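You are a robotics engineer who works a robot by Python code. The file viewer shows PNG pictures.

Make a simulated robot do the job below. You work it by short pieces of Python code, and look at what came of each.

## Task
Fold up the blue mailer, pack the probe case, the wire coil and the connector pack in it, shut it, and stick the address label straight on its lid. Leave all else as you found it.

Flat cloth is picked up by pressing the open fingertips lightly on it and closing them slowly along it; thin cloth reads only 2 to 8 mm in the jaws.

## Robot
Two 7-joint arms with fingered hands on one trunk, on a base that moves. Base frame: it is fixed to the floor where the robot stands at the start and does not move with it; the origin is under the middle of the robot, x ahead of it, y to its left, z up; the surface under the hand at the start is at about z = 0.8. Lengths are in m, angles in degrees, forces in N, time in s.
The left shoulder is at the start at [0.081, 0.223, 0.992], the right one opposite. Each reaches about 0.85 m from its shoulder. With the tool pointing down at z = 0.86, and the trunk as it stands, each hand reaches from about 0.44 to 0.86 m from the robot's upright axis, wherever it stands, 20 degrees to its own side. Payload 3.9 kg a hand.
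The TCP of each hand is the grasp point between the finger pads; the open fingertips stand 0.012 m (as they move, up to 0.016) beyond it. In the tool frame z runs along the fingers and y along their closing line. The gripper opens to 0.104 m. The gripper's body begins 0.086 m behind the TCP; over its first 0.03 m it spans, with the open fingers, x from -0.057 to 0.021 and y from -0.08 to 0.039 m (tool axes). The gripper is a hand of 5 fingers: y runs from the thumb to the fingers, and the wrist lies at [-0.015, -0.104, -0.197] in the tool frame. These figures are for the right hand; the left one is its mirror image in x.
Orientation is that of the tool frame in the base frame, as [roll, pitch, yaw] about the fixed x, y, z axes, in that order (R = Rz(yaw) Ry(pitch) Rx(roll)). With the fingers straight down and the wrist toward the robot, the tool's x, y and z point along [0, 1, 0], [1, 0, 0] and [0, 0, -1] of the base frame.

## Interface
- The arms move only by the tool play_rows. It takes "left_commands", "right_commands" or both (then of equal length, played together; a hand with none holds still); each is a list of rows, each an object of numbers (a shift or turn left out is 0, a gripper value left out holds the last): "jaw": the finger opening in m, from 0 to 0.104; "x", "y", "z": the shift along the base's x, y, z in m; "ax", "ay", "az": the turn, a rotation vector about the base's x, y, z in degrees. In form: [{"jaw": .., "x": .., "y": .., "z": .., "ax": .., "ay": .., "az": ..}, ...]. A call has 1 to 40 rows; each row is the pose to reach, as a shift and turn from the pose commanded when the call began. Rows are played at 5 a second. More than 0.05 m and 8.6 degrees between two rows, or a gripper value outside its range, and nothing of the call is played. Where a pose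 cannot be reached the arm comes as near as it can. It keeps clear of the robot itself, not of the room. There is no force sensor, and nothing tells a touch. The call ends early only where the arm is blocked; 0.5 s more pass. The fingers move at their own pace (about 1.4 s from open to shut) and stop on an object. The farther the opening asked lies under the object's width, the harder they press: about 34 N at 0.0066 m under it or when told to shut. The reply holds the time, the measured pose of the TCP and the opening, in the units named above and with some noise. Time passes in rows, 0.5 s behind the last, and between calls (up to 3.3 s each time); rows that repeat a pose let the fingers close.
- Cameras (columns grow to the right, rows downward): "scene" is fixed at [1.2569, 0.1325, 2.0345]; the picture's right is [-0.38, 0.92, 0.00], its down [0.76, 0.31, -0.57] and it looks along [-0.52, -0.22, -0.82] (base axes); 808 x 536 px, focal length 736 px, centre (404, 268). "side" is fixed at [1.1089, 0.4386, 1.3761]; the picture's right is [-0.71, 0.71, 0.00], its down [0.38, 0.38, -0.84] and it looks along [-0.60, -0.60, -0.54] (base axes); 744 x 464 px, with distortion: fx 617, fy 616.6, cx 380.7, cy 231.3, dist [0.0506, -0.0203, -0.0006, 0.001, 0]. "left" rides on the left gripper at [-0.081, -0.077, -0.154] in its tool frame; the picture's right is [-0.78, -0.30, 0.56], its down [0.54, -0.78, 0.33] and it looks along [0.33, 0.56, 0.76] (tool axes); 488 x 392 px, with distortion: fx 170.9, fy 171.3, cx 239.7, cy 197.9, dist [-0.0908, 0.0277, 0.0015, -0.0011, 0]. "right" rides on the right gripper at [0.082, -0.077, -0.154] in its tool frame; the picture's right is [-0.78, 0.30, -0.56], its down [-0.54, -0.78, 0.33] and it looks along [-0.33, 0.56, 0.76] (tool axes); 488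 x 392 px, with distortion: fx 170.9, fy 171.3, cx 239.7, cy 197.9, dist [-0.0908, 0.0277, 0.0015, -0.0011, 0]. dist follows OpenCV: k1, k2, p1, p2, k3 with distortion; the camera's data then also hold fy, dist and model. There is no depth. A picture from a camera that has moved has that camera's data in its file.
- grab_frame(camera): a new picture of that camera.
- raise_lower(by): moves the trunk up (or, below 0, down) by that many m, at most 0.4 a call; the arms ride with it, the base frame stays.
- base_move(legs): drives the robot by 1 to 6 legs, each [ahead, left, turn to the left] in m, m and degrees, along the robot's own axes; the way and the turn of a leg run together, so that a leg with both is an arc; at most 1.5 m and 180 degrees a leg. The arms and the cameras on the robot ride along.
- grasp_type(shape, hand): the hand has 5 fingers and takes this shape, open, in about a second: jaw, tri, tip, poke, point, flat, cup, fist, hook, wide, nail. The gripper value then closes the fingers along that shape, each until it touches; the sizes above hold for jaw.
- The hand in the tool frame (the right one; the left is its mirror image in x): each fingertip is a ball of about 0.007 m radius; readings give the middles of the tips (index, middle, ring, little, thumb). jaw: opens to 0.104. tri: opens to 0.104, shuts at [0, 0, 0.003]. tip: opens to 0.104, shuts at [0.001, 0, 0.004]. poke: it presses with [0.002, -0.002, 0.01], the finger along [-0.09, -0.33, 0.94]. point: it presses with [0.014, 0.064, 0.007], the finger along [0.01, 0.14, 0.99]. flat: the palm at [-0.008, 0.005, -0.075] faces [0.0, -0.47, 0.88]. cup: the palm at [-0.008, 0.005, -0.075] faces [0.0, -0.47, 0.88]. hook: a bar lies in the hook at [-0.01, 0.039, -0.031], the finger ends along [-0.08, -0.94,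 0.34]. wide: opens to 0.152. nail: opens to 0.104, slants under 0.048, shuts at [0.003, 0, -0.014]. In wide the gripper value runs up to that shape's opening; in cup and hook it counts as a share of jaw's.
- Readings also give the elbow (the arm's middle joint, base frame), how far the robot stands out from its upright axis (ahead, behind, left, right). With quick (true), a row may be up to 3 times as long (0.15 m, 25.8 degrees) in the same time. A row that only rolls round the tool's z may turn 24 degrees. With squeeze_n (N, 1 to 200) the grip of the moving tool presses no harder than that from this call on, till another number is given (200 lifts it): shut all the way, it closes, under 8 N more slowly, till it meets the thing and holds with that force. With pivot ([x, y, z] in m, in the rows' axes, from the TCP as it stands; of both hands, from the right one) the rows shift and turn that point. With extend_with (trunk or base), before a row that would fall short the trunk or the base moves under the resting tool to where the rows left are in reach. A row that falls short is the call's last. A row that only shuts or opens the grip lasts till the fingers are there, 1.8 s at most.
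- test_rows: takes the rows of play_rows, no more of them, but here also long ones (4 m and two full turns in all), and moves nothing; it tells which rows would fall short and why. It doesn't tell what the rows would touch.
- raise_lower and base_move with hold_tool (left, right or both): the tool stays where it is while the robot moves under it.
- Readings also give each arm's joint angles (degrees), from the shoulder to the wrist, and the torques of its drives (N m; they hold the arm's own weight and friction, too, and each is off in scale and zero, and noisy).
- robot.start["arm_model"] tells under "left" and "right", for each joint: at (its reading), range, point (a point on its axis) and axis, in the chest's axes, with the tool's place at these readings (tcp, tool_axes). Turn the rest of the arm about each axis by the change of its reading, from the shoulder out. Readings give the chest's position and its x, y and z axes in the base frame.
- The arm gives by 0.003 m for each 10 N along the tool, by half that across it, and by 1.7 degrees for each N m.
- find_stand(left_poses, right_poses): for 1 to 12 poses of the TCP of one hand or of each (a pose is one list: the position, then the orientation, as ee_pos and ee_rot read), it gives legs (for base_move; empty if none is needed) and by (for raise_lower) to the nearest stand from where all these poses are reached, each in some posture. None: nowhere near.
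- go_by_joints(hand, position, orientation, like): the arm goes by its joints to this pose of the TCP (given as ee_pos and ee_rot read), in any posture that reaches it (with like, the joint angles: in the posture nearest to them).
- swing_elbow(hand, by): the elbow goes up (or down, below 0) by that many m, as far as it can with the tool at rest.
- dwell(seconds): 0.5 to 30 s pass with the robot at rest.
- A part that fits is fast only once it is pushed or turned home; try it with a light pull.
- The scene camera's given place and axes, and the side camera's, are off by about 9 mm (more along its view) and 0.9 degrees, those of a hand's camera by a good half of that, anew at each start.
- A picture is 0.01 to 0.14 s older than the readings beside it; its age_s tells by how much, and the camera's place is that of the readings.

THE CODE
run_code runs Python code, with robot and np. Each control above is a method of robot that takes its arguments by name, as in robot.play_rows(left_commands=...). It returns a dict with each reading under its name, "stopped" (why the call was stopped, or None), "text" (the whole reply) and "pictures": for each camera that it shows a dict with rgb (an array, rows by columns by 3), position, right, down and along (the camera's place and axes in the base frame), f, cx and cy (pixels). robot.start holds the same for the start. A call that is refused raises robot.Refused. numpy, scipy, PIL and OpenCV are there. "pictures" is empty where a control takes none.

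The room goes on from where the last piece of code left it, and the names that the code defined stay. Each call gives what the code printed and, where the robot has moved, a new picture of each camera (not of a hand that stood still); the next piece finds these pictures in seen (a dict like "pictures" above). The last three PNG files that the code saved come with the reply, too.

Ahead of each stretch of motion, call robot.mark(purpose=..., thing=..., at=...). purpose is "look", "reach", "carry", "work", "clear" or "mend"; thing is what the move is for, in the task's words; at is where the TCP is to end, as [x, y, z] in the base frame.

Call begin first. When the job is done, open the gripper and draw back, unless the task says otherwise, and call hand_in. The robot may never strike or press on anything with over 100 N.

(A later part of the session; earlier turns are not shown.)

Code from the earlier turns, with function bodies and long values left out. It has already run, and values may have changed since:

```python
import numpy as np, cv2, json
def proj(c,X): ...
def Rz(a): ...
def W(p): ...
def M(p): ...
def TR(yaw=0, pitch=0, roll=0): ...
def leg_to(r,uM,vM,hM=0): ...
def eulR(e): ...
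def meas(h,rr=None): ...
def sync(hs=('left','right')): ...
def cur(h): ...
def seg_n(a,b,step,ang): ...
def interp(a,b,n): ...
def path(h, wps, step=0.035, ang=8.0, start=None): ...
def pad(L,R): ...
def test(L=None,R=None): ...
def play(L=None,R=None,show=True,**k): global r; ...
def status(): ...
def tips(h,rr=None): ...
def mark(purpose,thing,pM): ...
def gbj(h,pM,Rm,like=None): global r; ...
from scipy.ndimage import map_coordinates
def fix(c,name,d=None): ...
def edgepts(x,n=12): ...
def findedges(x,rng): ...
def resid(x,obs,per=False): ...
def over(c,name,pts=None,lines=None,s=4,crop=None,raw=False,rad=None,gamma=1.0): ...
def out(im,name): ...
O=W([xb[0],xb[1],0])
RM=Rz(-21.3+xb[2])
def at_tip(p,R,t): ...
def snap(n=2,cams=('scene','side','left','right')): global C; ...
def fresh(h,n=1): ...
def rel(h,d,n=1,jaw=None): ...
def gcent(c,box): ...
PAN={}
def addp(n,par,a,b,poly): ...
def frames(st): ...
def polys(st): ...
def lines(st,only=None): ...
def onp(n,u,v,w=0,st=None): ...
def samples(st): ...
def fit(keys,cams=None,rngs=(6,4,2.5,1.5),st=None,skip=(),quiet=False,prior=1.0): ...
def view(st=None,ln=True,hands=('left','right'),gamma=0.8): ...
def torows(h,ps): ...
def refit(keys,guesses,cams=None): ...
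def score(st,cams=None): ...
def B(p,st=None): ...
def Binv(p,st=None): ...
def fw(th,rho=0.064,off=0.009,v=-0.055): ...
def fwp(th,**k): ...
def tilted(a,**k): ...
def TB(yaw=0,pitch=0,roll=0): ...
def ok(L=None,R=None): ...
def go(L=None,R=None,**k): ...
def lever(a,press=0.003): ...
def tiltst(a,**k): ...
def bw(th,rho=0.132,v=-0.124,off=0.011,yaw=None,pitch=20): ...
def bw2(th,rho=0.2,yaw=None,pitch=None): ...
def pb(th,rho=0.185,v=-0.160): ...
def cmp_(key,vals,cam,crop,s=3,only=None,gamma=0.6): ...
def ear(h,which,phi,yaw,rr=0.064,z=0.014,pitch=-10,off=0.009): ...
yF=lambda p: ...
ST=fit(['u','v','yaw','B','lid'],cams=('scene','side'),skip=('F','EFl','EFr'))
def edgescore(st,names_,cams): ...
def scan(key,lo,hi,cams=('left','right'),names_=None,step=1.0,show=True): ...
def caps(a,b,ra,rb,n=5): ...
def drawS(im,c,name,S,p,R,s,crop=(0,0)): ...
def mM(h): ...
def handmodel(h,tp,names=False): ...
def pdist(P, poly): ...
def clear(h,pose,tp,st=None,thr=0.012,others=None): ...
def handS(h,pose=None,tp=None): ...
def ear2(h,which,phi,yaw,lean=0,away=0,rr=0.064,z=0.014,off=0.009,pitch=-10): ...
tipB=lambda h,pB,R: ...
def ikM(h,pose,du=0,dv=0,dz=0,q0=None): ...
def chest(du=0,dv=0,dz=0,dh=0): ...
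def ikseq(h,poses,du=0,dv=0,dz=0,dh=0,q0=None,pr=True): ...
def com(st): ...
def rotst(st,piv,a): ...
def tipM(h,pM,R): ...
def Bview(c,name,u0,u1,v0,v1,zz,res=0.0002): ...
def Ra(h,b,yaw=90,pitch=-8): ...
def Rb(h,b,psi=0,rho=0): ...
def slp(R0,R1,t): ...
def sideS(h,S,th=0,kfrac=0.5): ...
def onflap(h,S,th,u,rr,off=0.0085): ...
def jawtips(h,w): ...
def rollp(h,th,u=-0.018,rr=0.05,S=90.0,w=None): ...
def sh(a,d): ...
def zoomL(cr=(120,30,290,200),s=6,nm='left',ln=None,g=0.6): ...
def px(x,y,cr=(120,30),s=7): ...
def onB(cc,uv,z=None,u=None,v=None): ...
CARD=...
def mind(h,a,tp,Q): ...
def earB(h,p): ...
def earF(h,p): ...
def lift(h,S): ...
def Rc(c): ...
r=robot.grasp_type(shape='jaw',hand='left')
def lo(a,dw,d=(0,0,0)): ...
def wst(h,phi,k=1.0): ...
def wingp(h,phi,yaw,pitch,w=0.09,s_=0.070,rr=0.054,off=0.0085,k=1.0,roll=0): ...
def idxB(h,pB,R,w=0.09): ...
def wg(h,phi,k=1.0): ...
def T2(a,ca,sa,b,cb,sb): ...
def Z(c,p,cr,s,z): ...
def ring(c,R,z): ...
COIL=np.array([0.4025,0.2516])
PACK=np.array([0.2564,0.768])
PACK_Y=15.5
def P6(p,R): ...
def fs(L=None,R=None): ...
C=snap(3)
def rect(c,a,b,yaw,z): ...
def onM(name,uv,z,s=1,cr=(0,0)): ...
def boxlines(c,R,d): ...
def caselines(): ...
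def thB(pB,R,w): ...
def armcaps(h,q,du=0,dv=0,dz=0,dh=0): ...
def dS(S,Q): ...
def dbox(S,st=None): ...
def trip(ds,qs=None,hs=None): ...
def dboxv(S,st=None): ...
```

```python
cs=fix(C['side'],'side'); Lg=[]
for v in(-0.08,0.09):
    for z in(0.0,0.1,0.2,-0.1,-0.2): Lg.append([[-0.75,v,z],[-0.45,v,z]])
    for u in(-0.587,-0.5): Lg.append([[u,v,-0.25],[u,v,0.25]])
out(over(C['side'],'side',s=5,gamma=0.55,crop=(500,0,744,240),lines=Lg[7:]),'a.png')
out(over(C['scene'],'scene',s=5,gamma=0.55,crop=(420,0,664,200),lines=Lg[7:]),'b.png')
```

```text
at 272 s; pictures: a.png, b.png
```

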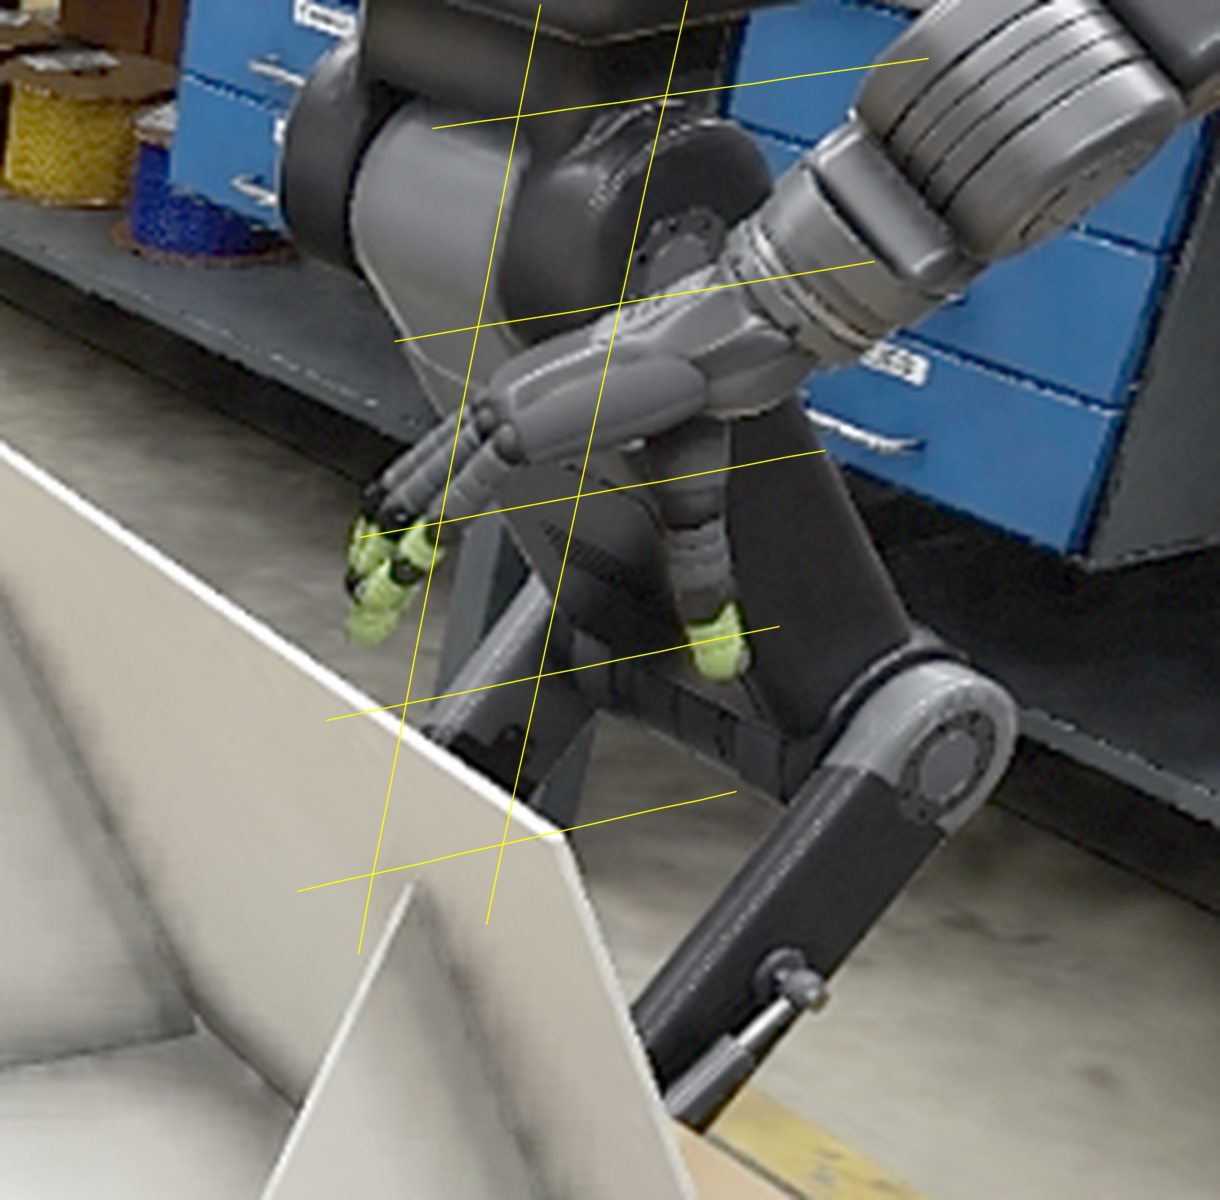

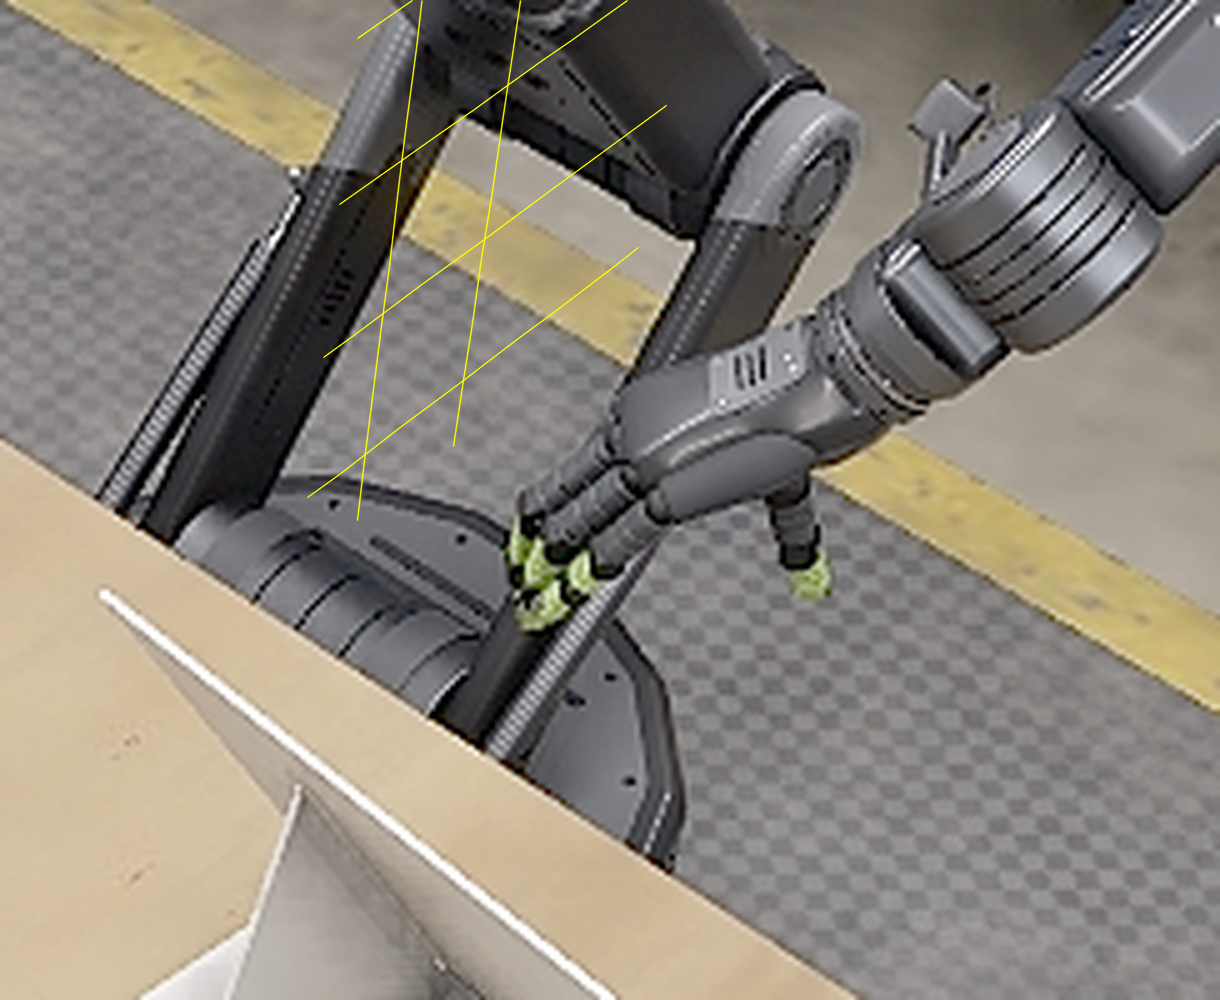

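```python
def standM():
    x,y,h=r['robot x, y, heading']; return M(np.array([x,y,O[2]]))[:2],h-np.degrees(np.arctan2(RM[1,0],RM[0,0]))
print(standM())
mark('reach','wire coil',[0.4025,0.2516,0.009])
r=robot.base_move(legs=[leg_to(r,-0.54,0.565,0)]); sync(); status(); print(standM())
trip([np.array([-0.285,0.592])-standM()[0]][0]*np.array([[0.3],[0.6],[0.8],[1.0]]))
```

```text
(array([-0.5866,  0.0031]), np.float64(-0.3242301544260009))
t 275.8 stopped: None
left M [-0.1915, 1.0221, 0.1267] err mm [0.0, 0.0, 0.0] deg [0.0, 0.0, 0.0] w 0.1001 jaw q [45, 104, -68, 109, 131, -42, -67] tau [3.23, 8.3, 5.82, -0.2, 0.55, 0.2, 0.05] elb [-0.57, 1.12, 0.46]
right M [-0.1402, 0.2855, 0.1453] err mm [0.0, 0.0, 0.0] deg [0.0, 0.0, 0.0] w 0.0879 jaw q [70, 93, -86, 126, 99, -29, -26] tau [6.57, 2.81, 6.53, 1.8, 0.61, 0.91, -0.11] elb [-0.52, 0.02, 0.41]
(array([-0.5428,  0.5767]), np.float64(0.3757698455739984))
[0.077 0.005] l arm: Sl 0.800 card 0.313 hand: Sl 0.904 card 0.178 | r arm: Wl 0.164 card 0.191 hand: Wl 0.172 card 0.043
[0.155 0.009] l arm: Sl 0.783 card 0.281 hand: Sl 0.904 card 0.167 | r arm: T 0.130 card 0.148 hand: T 0.133 card 0.042
[0.206 0.012] l arm: T 0.772 card 0.266 hand: Sl 0.907 card 0.173 | r arm: T 0.101 card 0.127 hand: T 0.105 card 0.061
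[0.258 0.015] l arm: T 0.756 card 0.258 hand: Sl 0.913 card 0.185 | r arm: T 0.081 card 0.118 hand: T 0.093 card 0.086
at 276 s; pictures: scene, right, left, side
```

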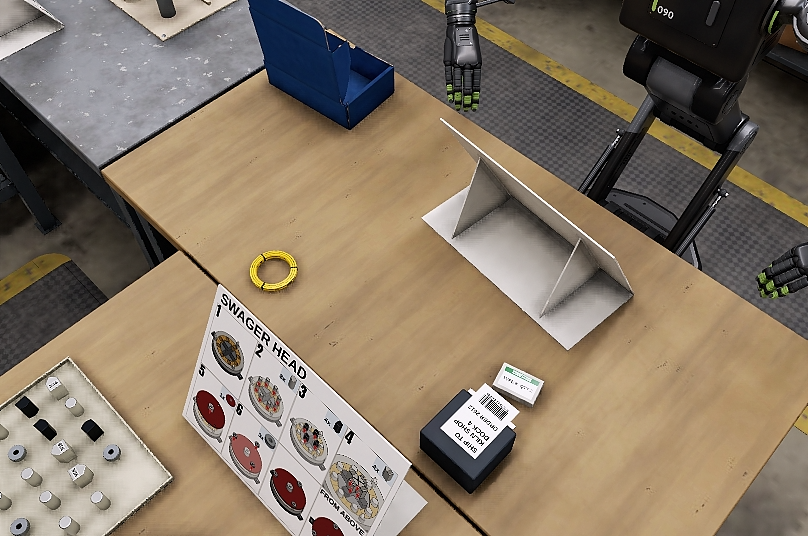

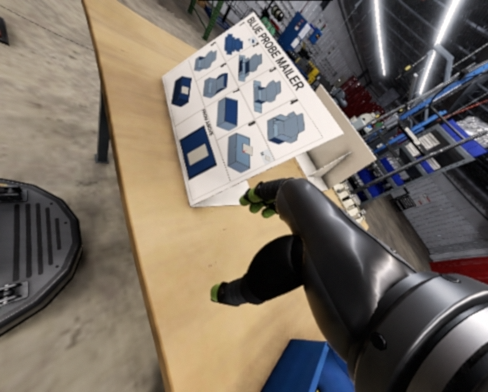

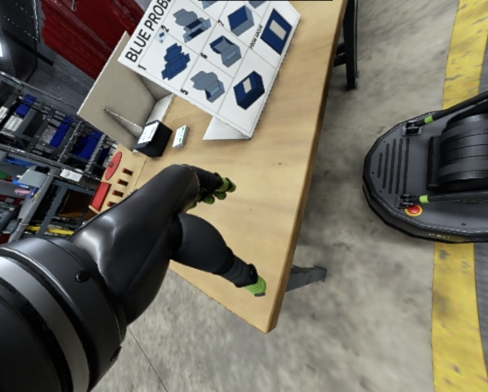

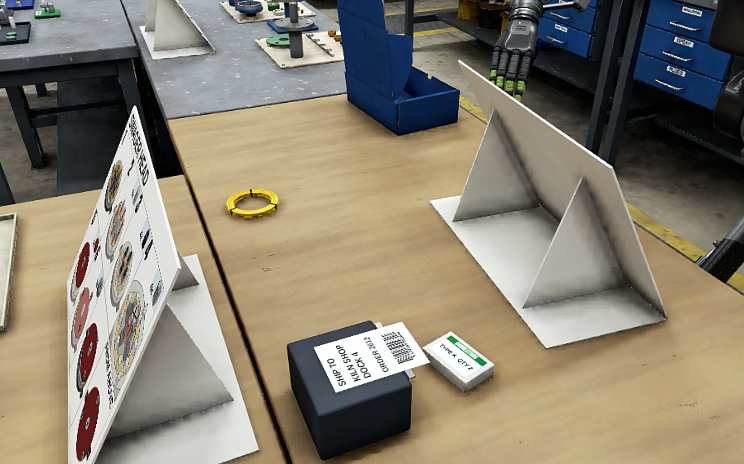

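```python
r=robot.base_move(legs=[leg_to(r,-0.288,0.59,0)]); sync(); status(); print(standM())
trip([np.zeros(2)])
snap(2)
out(over(C['right'],'right',s=3,gamma=0.8,lines=[ring(COIL,0.048,0.005),ring(COIL,0.0335,0.005)]),'b.png')
out(over(C['left'],'left',s=3,gamma=0.8,lines=boxlines(np.r_[PACK[:2],0.0065],Rz(PACK_Y),(0.052,0.079,0.018))),'c.png')
```

```text
t 277.9 stopped: None
left M [0.0573, 1.0361, 0.1261] err mm [0.0, 0.0, 0.0] deg [0.0, 0.0, 0.0] w 0.1001 jaw q [46, 96, -64, 102, 125, -47, -61] tau [4.47, 8.01, 6.72, -0.33, 0.49, 0.31, 0.08] elb [-0.28, 1.14, 0.43]
right M [0.1071, 0.2999, 0.1448] err mm [0.0, 0.0, 0.0] deg [0.0, 0.0, 0.0] w 0.0879 jaw q [70, 86, -85, 118, 100, -32, -25] tau [8.1, 1.96, 7.12, 1.77, 0.56, 0.88, -0.17] elb [-0.23, 0.04, 0.39]
(array([-0.2883,  0.5914]), np.float64(0.07576984557399769))
[0. 0.] l arm: T 0.775 card 0.260 hand: Sl 0.911 card 0.182 | r arm: T 0.088 card 0.117 hand: T 0.094 card 0.080
at 278 s; pictures: scene, right, left, side, b.png, c.png
```

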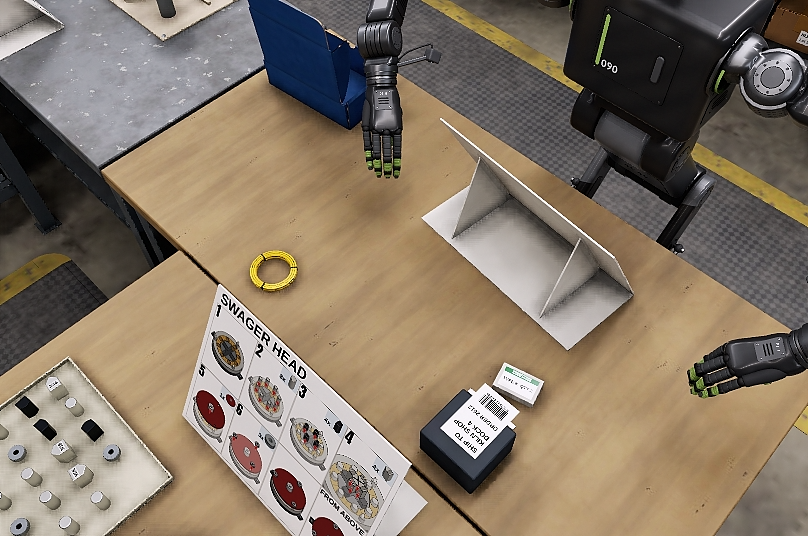

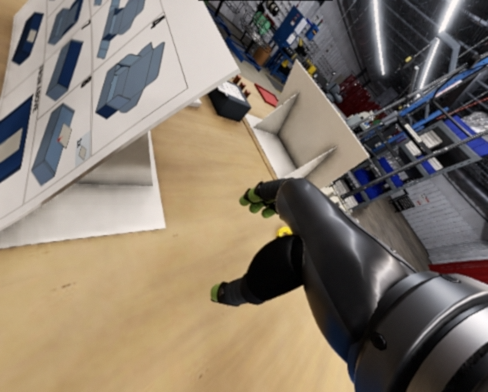

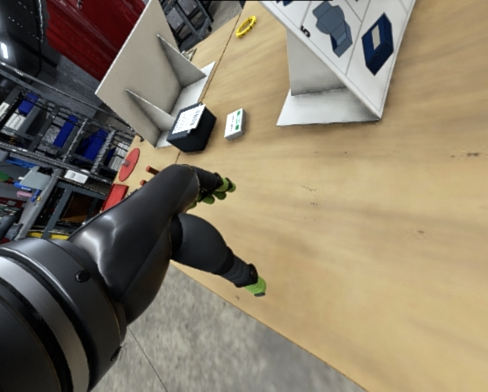

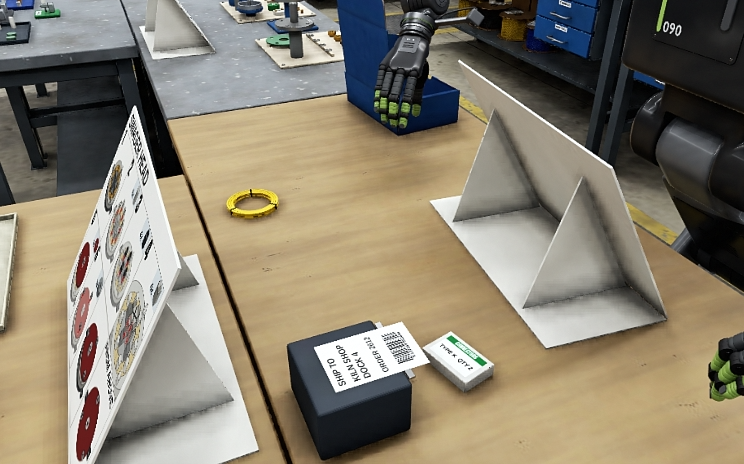

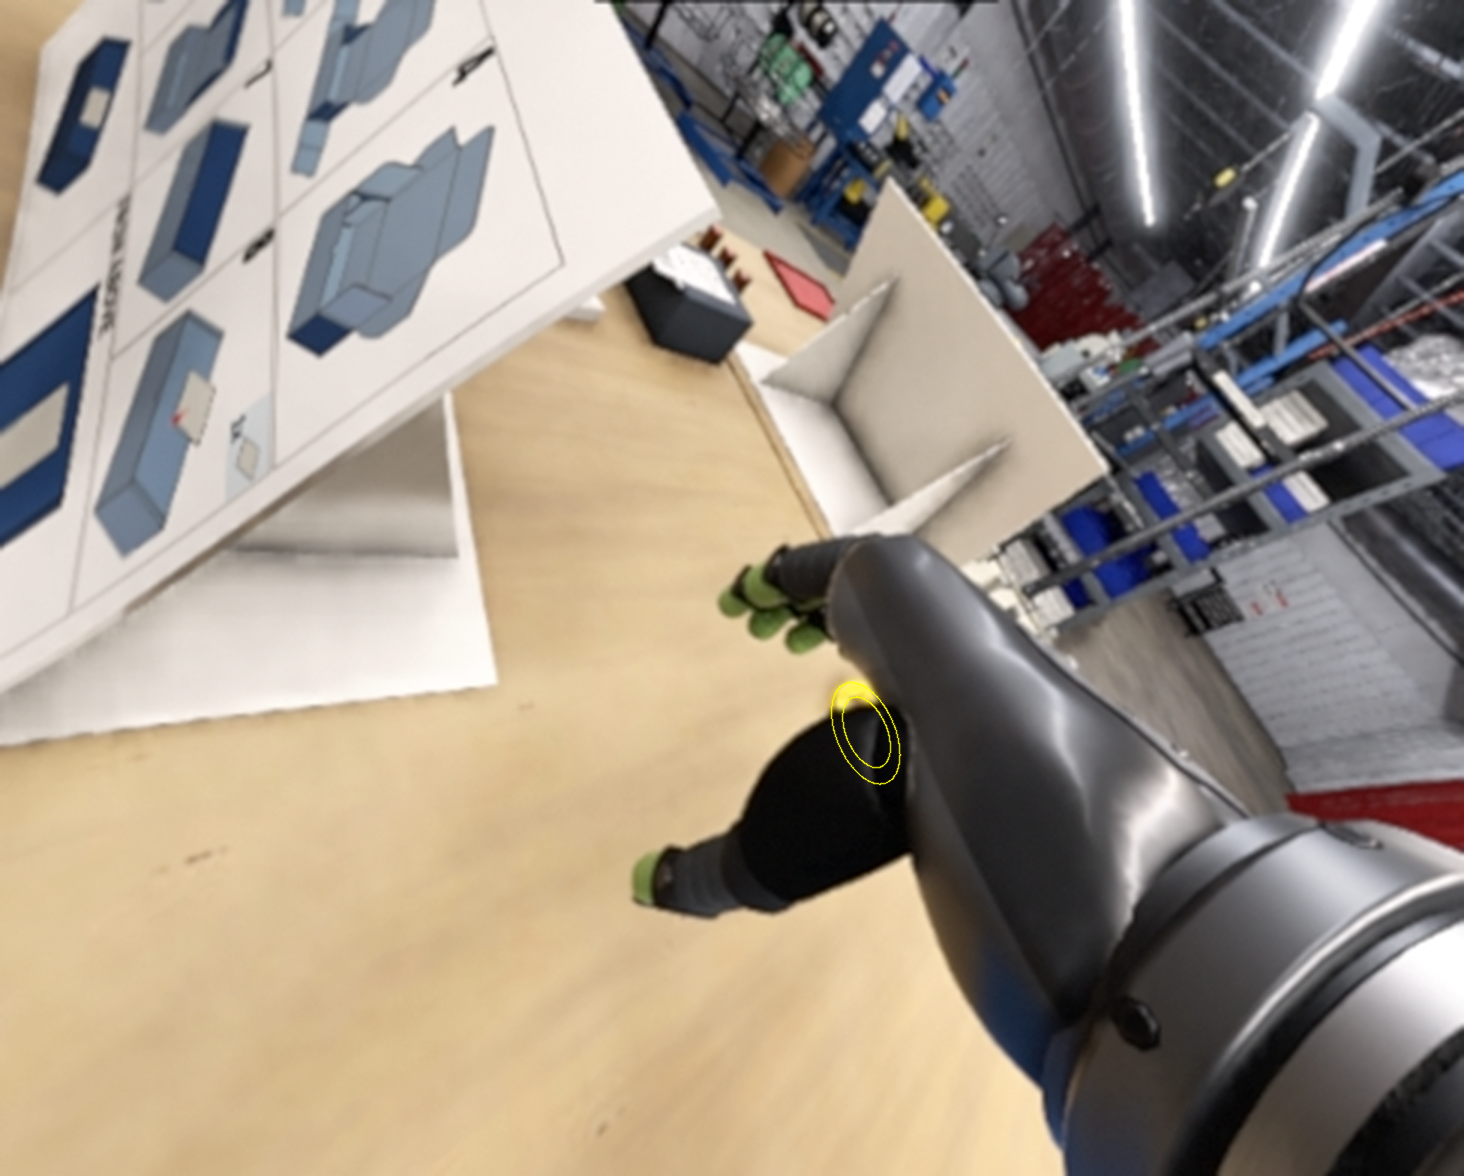

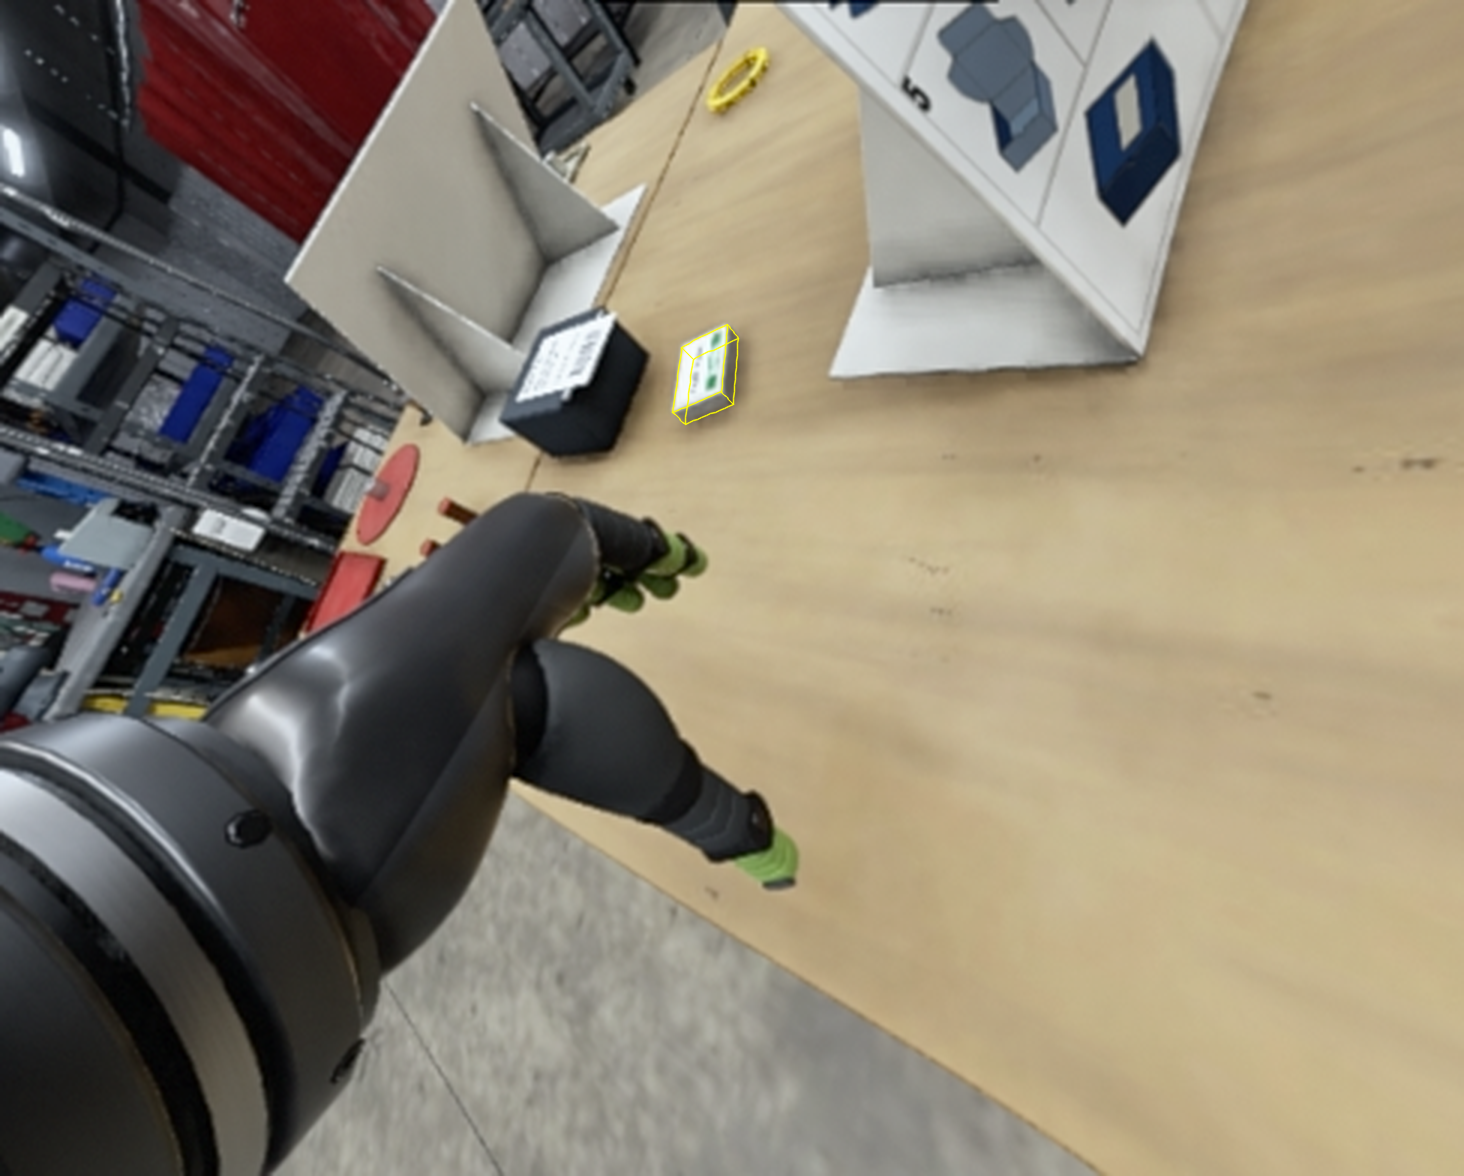

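```python
print(chest())
LAB=np.array([[u,v,0.0743,0.001] for u in np.linspace(0.3235,0.438,16) for v in np.linspace(0.7397,0.8164,12)]+[[u,v,z,0.001] for u in (0.357,0.41,0.464) for v in np.linspace(0.72,0.837,14) for z in np.linspace(0,0.07,8)])
RP=TR(-74.5); gP=np.r_[PACK[:2],0.0115]-0.006*RP[:,0]
RW=TR(-15); gW=np.r_[COIL[:2],0.0095]+0.002*RW[:,0]
La=path('left',[([0.17,0.93,0.115],TR(-62),0.104,0.048),(gP+[-0.012,0.035,0.065],TR(-73),0.104,0.048),(gP+[0,0.002,0.04],RP,0.104,0.03)])
Ra_=path('right',[([0.22,0.29,0.125],TR(30),0.104,0.048),([0.345,0.268,0.085],TR(-4),0.104,0.048),(gW+[-0.002,0,0.036],RW,0.104,0.04)])
print(len(La),len(Ra_))
oL=ikseq('left',La); oR=ikseq('right',Ra_)
for a,q in zip(La,oL): print('L',np.round(a[0],3),np.round(q[:7]).astype(int),'hand-card %.3f label %.3f arm-card %.3f'%(mind('left',a,jawtips('left',0.104),CARD),mind('left',a,jawtips('left',0.104),LAB),dS(armcaps('left',q[:7]),CARD)))
for a,q in zip(Ra_,oR): print('R',np.round(a[0],3),np.round(q[:7]).astype(int),'hand-card %.3f arm-card %.3f arm-box %.3f'%(mind('right',a,jawtips('right',0.104),CARD),dS(armcaps('right',q[:7]),CARD),dboxv(armcaps('right',q[:7]))))
print(mind('left',(gP,RP),jawtips('left',0.104),LAB))
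print(ok(La+[(gP,RP,0.104)],Ra_+[(gW,RW,0.104)]))
```

```text
(array([-0.3169,  0.5889,  0.4053]), array([[ 0.9999, -0.0034,  0.0169],
       [ 0.0034,  0.9999,  0.0005],
       [-0.0168, -0.0004,  0.9999]]))
10 10
left max err 0 mm 0.0 deg qmin [48, 37, -69, 68, 98, -63, -56] qmax [63, 89, -61, 100, 118, -51, -51]
right max err 0 mm 0.0 deg qmin [73, 29, -86, 40, 59, -48, -12] qmax [76, 78, -85, 112, 90, -36, 41]
L [0.085 1.01  0.123] [ 48  89 -62 100 118 -51 -56] hand-card 0.164 label 0.240 arm-card 0.230
L [0.114 0.983 0.121] [ 51  82 -61  97 113 -54 -53] hand-card 0.150 label 0.200 arm-card 0.203
L [0.142 0.957 0.118] [ 55  75 -62  94 109 -58 -52] hand-card 0.140 label 0.161 arm-card 0.179
L [0.17  0.93  0.115] [ 58  67 -62  89 106 -61 -52] hand-card 0.135 label 0.123 arm-card 0.161
L [0.187 0.898 0.105] [ 59  62 -64  87 104 -61 -51] hand-card 0.111 label 0.088 arm-card 0.139
L [0.204 0.866 0.096] [ 61  56 -65  83 102 -62 -51] hand-card 0.085 label 0.059 arm-card 0.124
L [0.221 0.834 0.086] [ 62  50 -66  79 100 -62 -52] hand-card 0.065 label 0.041 arm-card 0.116
L [0.239 0.801 0.076] [ 63  43 -67  74 100 -63 -54] hand-card 0.057 label 0.023 arm-card 0.098
L [0.245 0.785 0.064] [ 63  40 -68  71  99 -62 -55] hand-card 0.059 label 0.013 arm-card 0.086
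L [0.251 0.768 0.052] [ 63  37 -69  68  98 -61 -56] hand-card 0.066 label 0.012 arm-card 0.076
R [0.145 0.297 0.138] [ 73  78 -85 112  90 -36 -12] hand-card 0.074 arm-card 0.113 arm-box 0.080
R [0.182 0.293 0.132] [ 75  72 -85 105  84 -41  -2] hand-card 0.055 arm-card 0.118 arm-box 0.075
R [0.22  0.29  0.125] [ 76  65 -86  97  80 -45   4] hand-card 0.065 arm-card 0.133 arm-box 0.070
R [0.245 0.286 0.117] [ 76  61 -86  93  75 -45  13] hand-card 0.084 arm-card 0.139 arm-box 0.066
R [0.27  0.281 0.109] [ 76  58 -86  88  70 -46  21] hand-card 0.109 arm-card 0.139 arm-box 0.065
R [0.295 0.277 0.101] [ 76  54 -86  83  66 -46  28] hand-card 0.139 arm-card 0.140 arm-box 0.066
R [0.32  0.272 0.093] [ 76  49 -86  76  62 -47  34] hand-card 0.164 arm-card 0.138 arm-box 0.069
R [0.345 0.268 0.085] [ 76  44 -86  69  59 -48  40] hand-card 0.178 arm-card 0.133 arm-box 0.077
R [0.373 0.261 0.065] [ 75  38 -86  57  59 -47  41] hand-card 0.199 arm-card 0.123 arm-box 0.091
R [0.401 0.254 0.046] [ 74  29 -86  40  60 -44  39] hand-card 0.225 arm-card 0.098 arm-box 0.120
0.010693293358418942
True
at 278 s; pictures: scene, side
```

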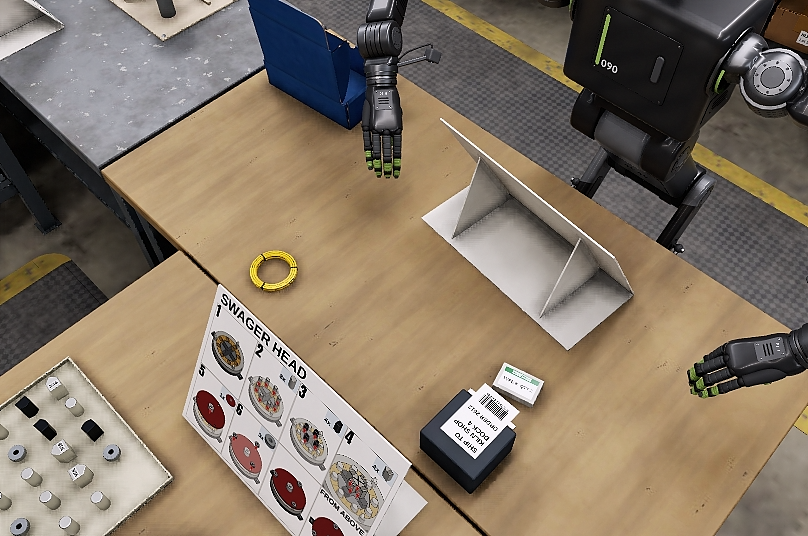

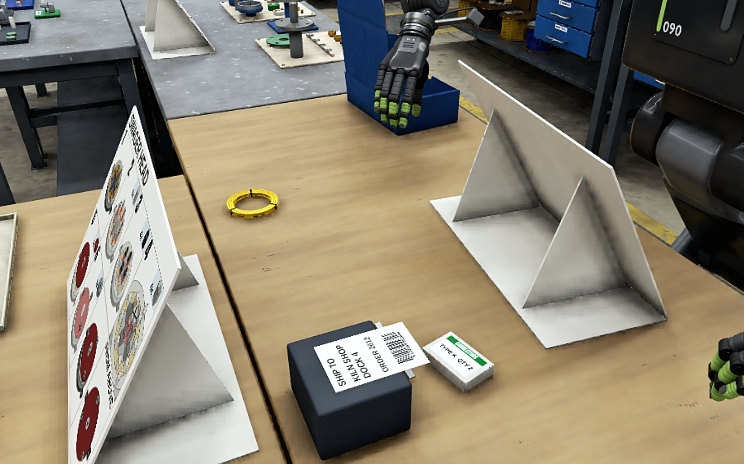

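```python
RP=TR(-74.5,0,5); gP=np.r_[PACK[:2],0.0108]-0.009*TR(-74.5)[:,0]
La=path('left',[([0.17,0.93,0.115],TR(-62,0,2),0.104,0.048),(gP+[-0.008,0.035,0.065],TR(-73,0,5),0.104,0.048),(gP+[-0.002,0.002,0.04],RP,0.104,0.03)])
Ra_=path('right',[([0.22,0.283,0.125],TR(38),0.104,0.048),([0.345,0.266,0.085],TR(0),0.104,0.048),(gW+[-0.002,0,0.036],RW,0.104,0.04)])
print([round(mind('left',a,jawtips('left',0.104),LAB),3) for a in La+[(gP,RP)]],[round(mind('left',a,jawtips('left',0.104),CARD),3) for a in La],[round(mind('right',a,jawtips('right',0.104),CARD),3) for a in Ra_])
mark('reach','wire coil and connector pack',gW)
go(La,Ra_,squeeze_n=12)
snap(2)
out(over(C['right'],'right',s=6,crop=(120,130,360,330),gamma=0.9,lines=[ring(COIL,0.048,0.004),ring(COIL,0.0335,0.004)],pts=tips('right')),'b.png')
out(over(C['left'],'left',s=6,crop=(130,130,370,330),gamma=0.9,lines=boxlines(np.r_[PACK[:2],0.0065],Rz(PACK_Y),(0.052,0.079,0.018)),pts=tips('left')),'c.png')
```

```text
[np.float64(0.24), np.float64(0.2), np.float64(0.161), np.float64(0.123), np.float64(0.089), np.float64(0.061), np.float64(0.042), np.float64(0.024), np.float64(0.017), np.float64(0.019), np.float64(0.018)] [np.float64(0.163), np.float64(0.149), np.float64(0.138), np.float64(0.133), np.float64(0.108), np.float64(0.081), np.float64(0.059), np.float64(0.049), np.float64(0.049), np.float64(0.054)] [np.float64(0.081), np.float64(0.069), np.float64(0.08), np.float64(0.09), np.float64(0.11), np.float64(0.136), np.float64(0.167), np.float64(0.183), np.float64(0.202), np.float64(0.225)]
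t 280.4 stopped: None
left M [0.2498, 0.7664, 0.0495] err mm [4.1, -1.2, -1.3] deg [0.0, 0.0, -0.2] w 0.1001 jaw q [59, 40, -65, 77, 91, -58, -52] tau [12.48, 2.45, 6.2, 2.86, 0.51, 0.59, 0.05] elb [-0.05, 1.01, 0.27]
right M [0.4054, 0.2533, 0.0454] err mm [4.4, -0.3, -0.1] deg [0.3, 0.3, 0.1] w 0.0982 jaw q [74, 30, -86, 42, 61, -45, 39] tau [20.19, 0.76, 4.22, 1.8, -0.03, 0.75, -0.07] elb [0.01, 0.22, 0.32]
at 280 s; pictures: scene, right, left, side, b.png, c.png
```

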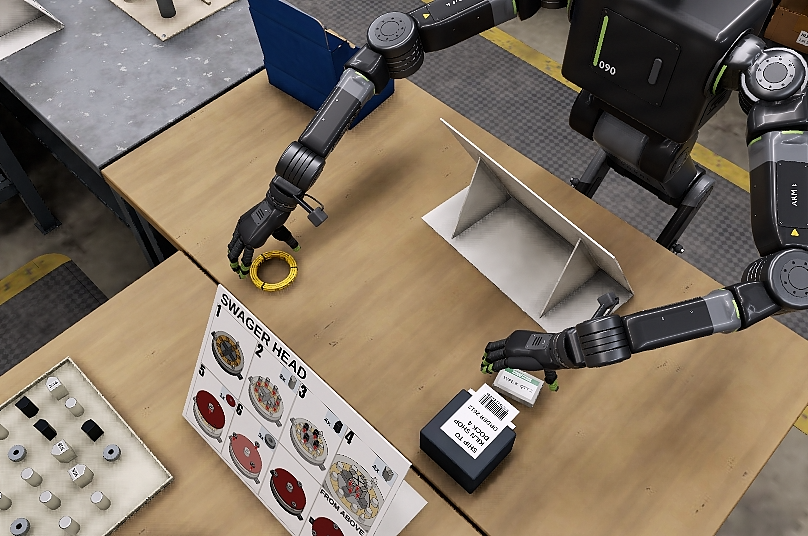

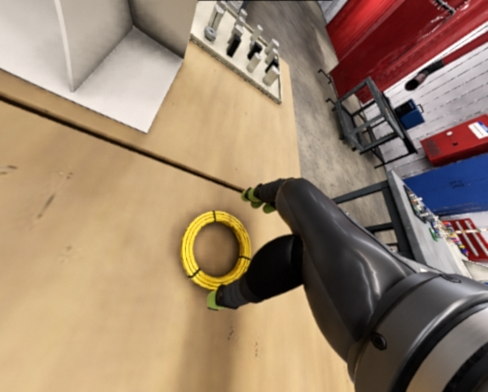

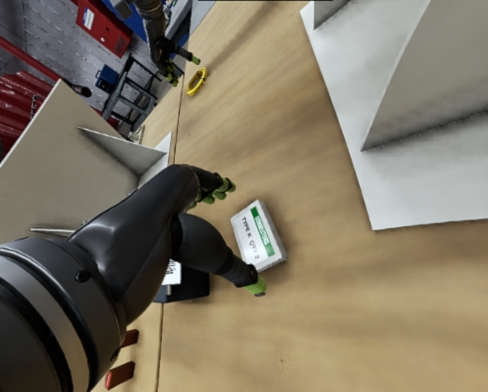

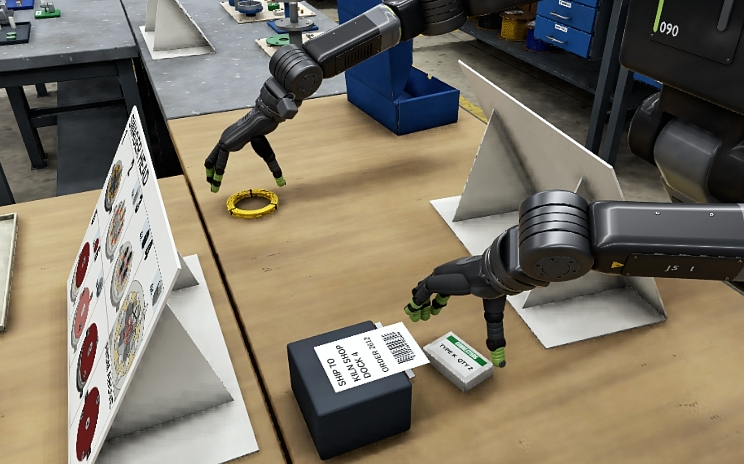

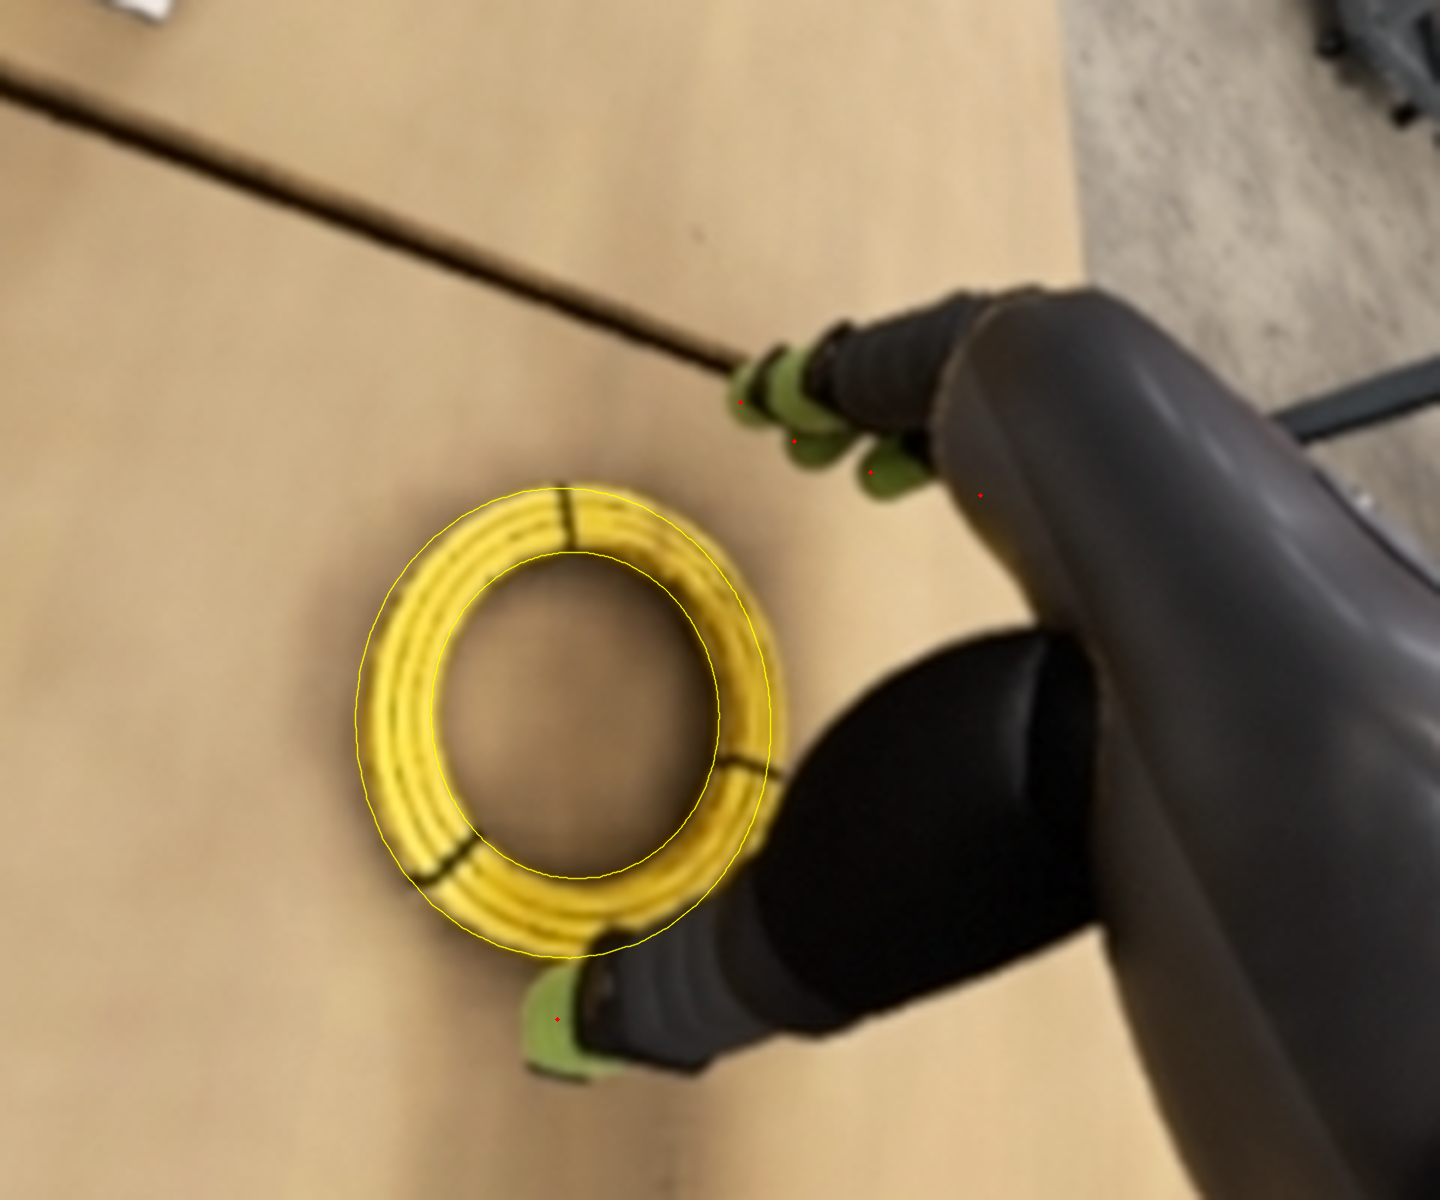

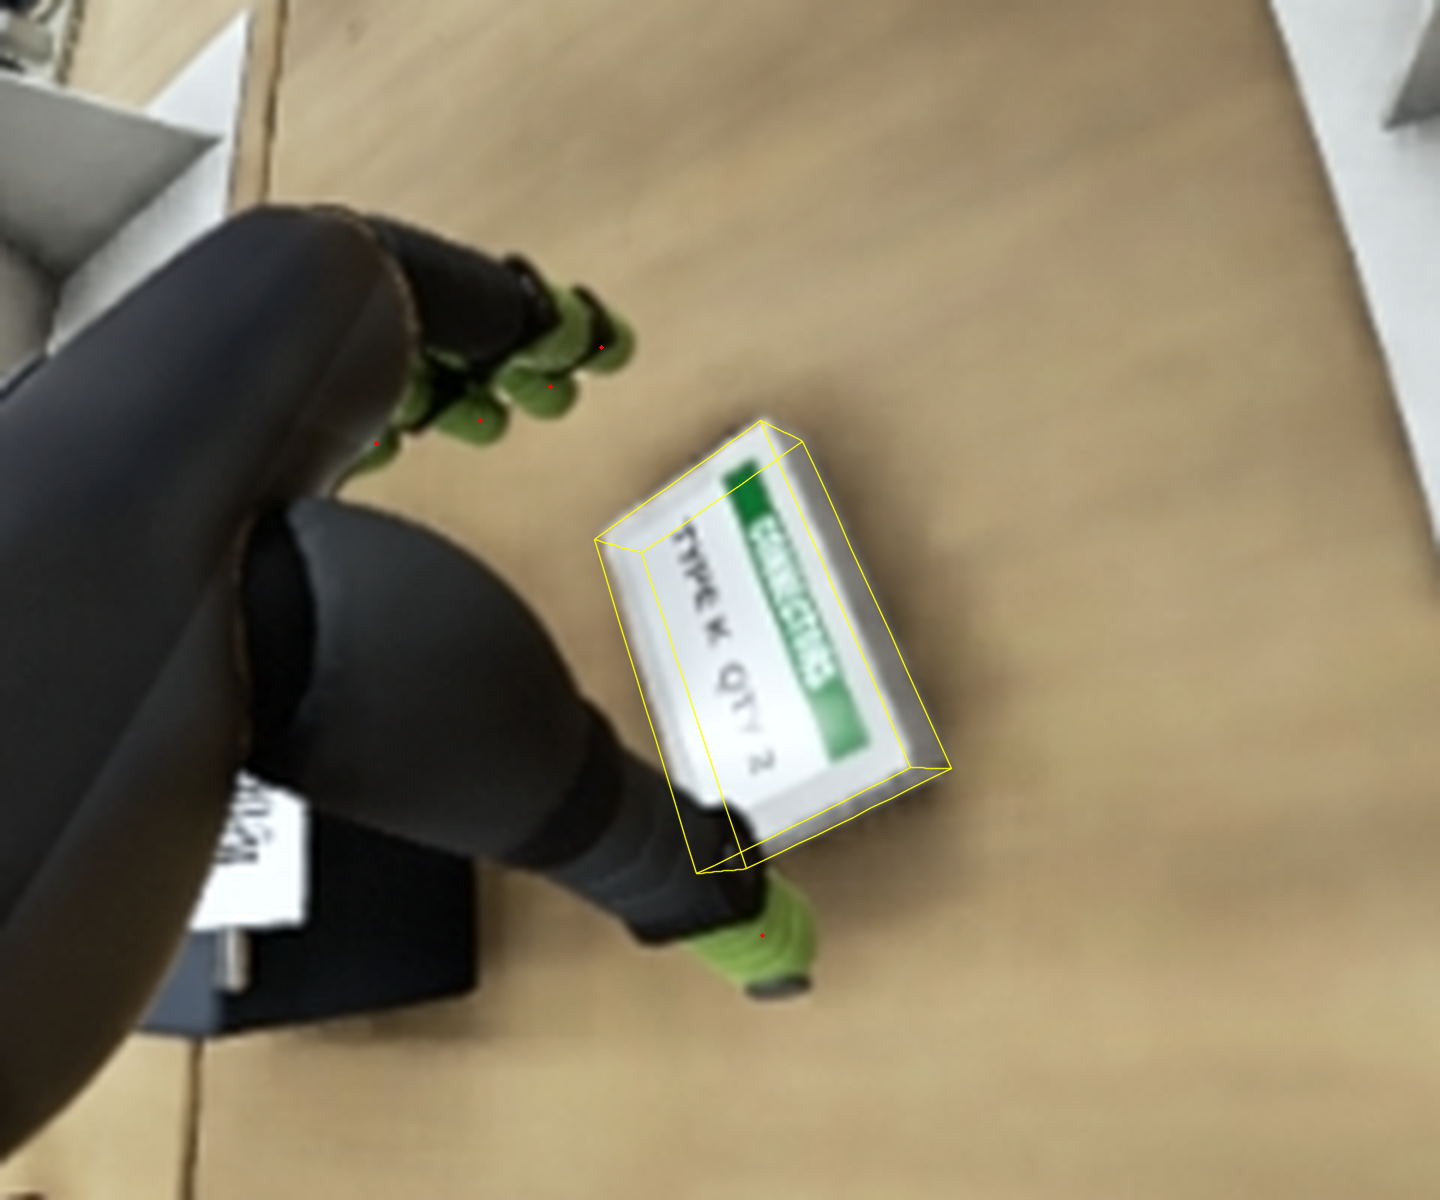

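```python
tr=np.array(r['right_fingertips']); tl=np.array(r['left_fingertips']); print(np.round(tr,4)); print(np.round(tl,4))
# coil outline in the right camera
c=fix(C['right'],'right'); im=C['right']['rgb'].astype(float); ye=(im[...,0]+im[...,1])/2-im[...,2]
pts=[]
for a in np.radians(np.arange(0,360,6)):
    rr=np.arange(0.02,0.065,0.0003); P=np.c_[COIL[0]+rr*np.cos(a),COIL[1]+rr*np.sin(a),np.full(len(rr),0.004)]
    uv=proj(c,W(P)); y=map_coordinates(ye,[uv[:,1],uv[:,0]],order=1); l=map_coordinates(im.mean(2),[uv[:,1],uv[:,0]],order=1)
    k=np.where(y>105)[0]
    if len(k)>25 and l[min(k[-1]+12,len(rr)-1)]>90: pts.append((np.degrees(a),rr[k[0]],rr[k[-1]]))
pts=np.array(pts); A=np.c_[np.ones(len(pts)),np.cos(np.radians(pts[:,0])),np.sin(np.radians(pts[:,0]))]
print(len(pts),np.linalg.lstsq(A,pts[:,1],rcond=None)[0],np.linalg.lstsq(A,pts[:,2],rcond=None)[0])
P=gW+tr@RW.T; print(np.round(np.linalg.norm(P[:,:2]-COIL[:2],axis=1)-0.007,4),np.round(P[:,2],4))
```

```text
[[ 0.006   0.0583  0.0029]
 [-0.0099  0.0589  0.0042]
 [-0.028   0.0604  0.    ]
 [-0.0428  0.0569 -0.0198]
 [-0.0003 -0.0588  0.0015]]
[[-0.0054  0.0585  0.0029]
 [ 0.0105  0.0596  0.0049]
 [ 0.0279  0.0598  0.0007]
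 [ 0.0426  0.0561 -0.0174]
 [ 0.0002 -0.0585  0.0009]]
39 [ 0.0354  0.0004 -0.0031] [ 0.0484 -0.0001 -0.0029]
[0.0518 0.0524 0.0588 0.063  0.0518] [0.0066 0.0053 0.0095 0.0293 0.008 ]
at 280 s; pictures: none, as the robot has not moved
```

```python
COIL=np.array([0.4025,0.2505]); gW=np.r_[COIL,0.0088]+0.002*RW[:,0]
eR=np.array([0.0044,-0.0003,-0.0001]); eL=np.array([0.0041,-0.0012,-0.0010])
Rg=path('right',[(gW-eR+[0,0,0.02],RW,0.104,-1),(gW-eR+[0,0,0.008],RW,0.104,-1),(gW-eR,RW,0.104,-1)])
Lg=path('left',[(gP-eL+[0,0,0.022],RP,0.104,-1),(gP-eL+[0,0,0.008],RP,0.096,-1),(gP-eL,RP,0.092,-1)])
go(Lg,Rg)
print(np.round(tips('right'),4)); print(np.round(np.linalg.norm(tips('right')[:,:2]-COIL,axis=1)-0.007,4)); print(np.round(tips('left'),4))
snap(1)
out(over(C['right'],'right',s=6,crop=(120,130,360,330),gamma=0.9,lines=[ring(COIL,0.048,0.004),ring(COIL,0.0335,0.004)],pts=tips('right')),'b.png')
out(over(C['left'],'left',s=6,crop=(130,130,370,330),gamma=0.9,lines=boxlines(np.r_[PACK[:2],0.0065],Rz(PACK_Y),(0.052,0.079,0.018)),pts=tips('left')),'c.png')
```

```text
t 282.3 stopped: None
left M [0.246, 0.7655, 0.0115] err mm [2.4, -1.3, -0.3] deg [-0.1, -0.1, -0.2] w 0.0916 jaw q [56, 38, -67, 73, 91, -54, -56] tau [12.6, 2.09, 5.87, 2.44, 0.59, 0.33, 0.02] elb [-0.05, 1.0, 0.26]
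right M [0.4023, 0.2515, 0.0084] err mm [3.7, -1.2, -0.5] deg [-0.1, -0.2, 0.2] w 0.0982 jaw q [70, 28, -86, 37, 59, -40, 39] tau [18.57, -0.04, 4.24, 1.91, 0.27, 0.46, -0.16] elb [0.01, 0.23, 0.3]
[[0.4602 0.2424 0.0057]
 [0.4567 0.2269 0.0044]
 [0.4535 0.209  0.0086]
 [0.4463 0.1956 0.0284]
 [0.3454 0.2663 0.0067]]
[0.0513 0.0521 0.0588 0.0632 0.0523]
[[0.2544 0.7132 0.0073]
 [0.2708 0.717  0.0089]
 [0.2866 0.7207 0.0129]
 [0.3002 0.7264 0.0314]
 [0.2321 0.8171 0.0085]]
at 282 s; pictures: scene, right, left, side, b.png, c.png
```

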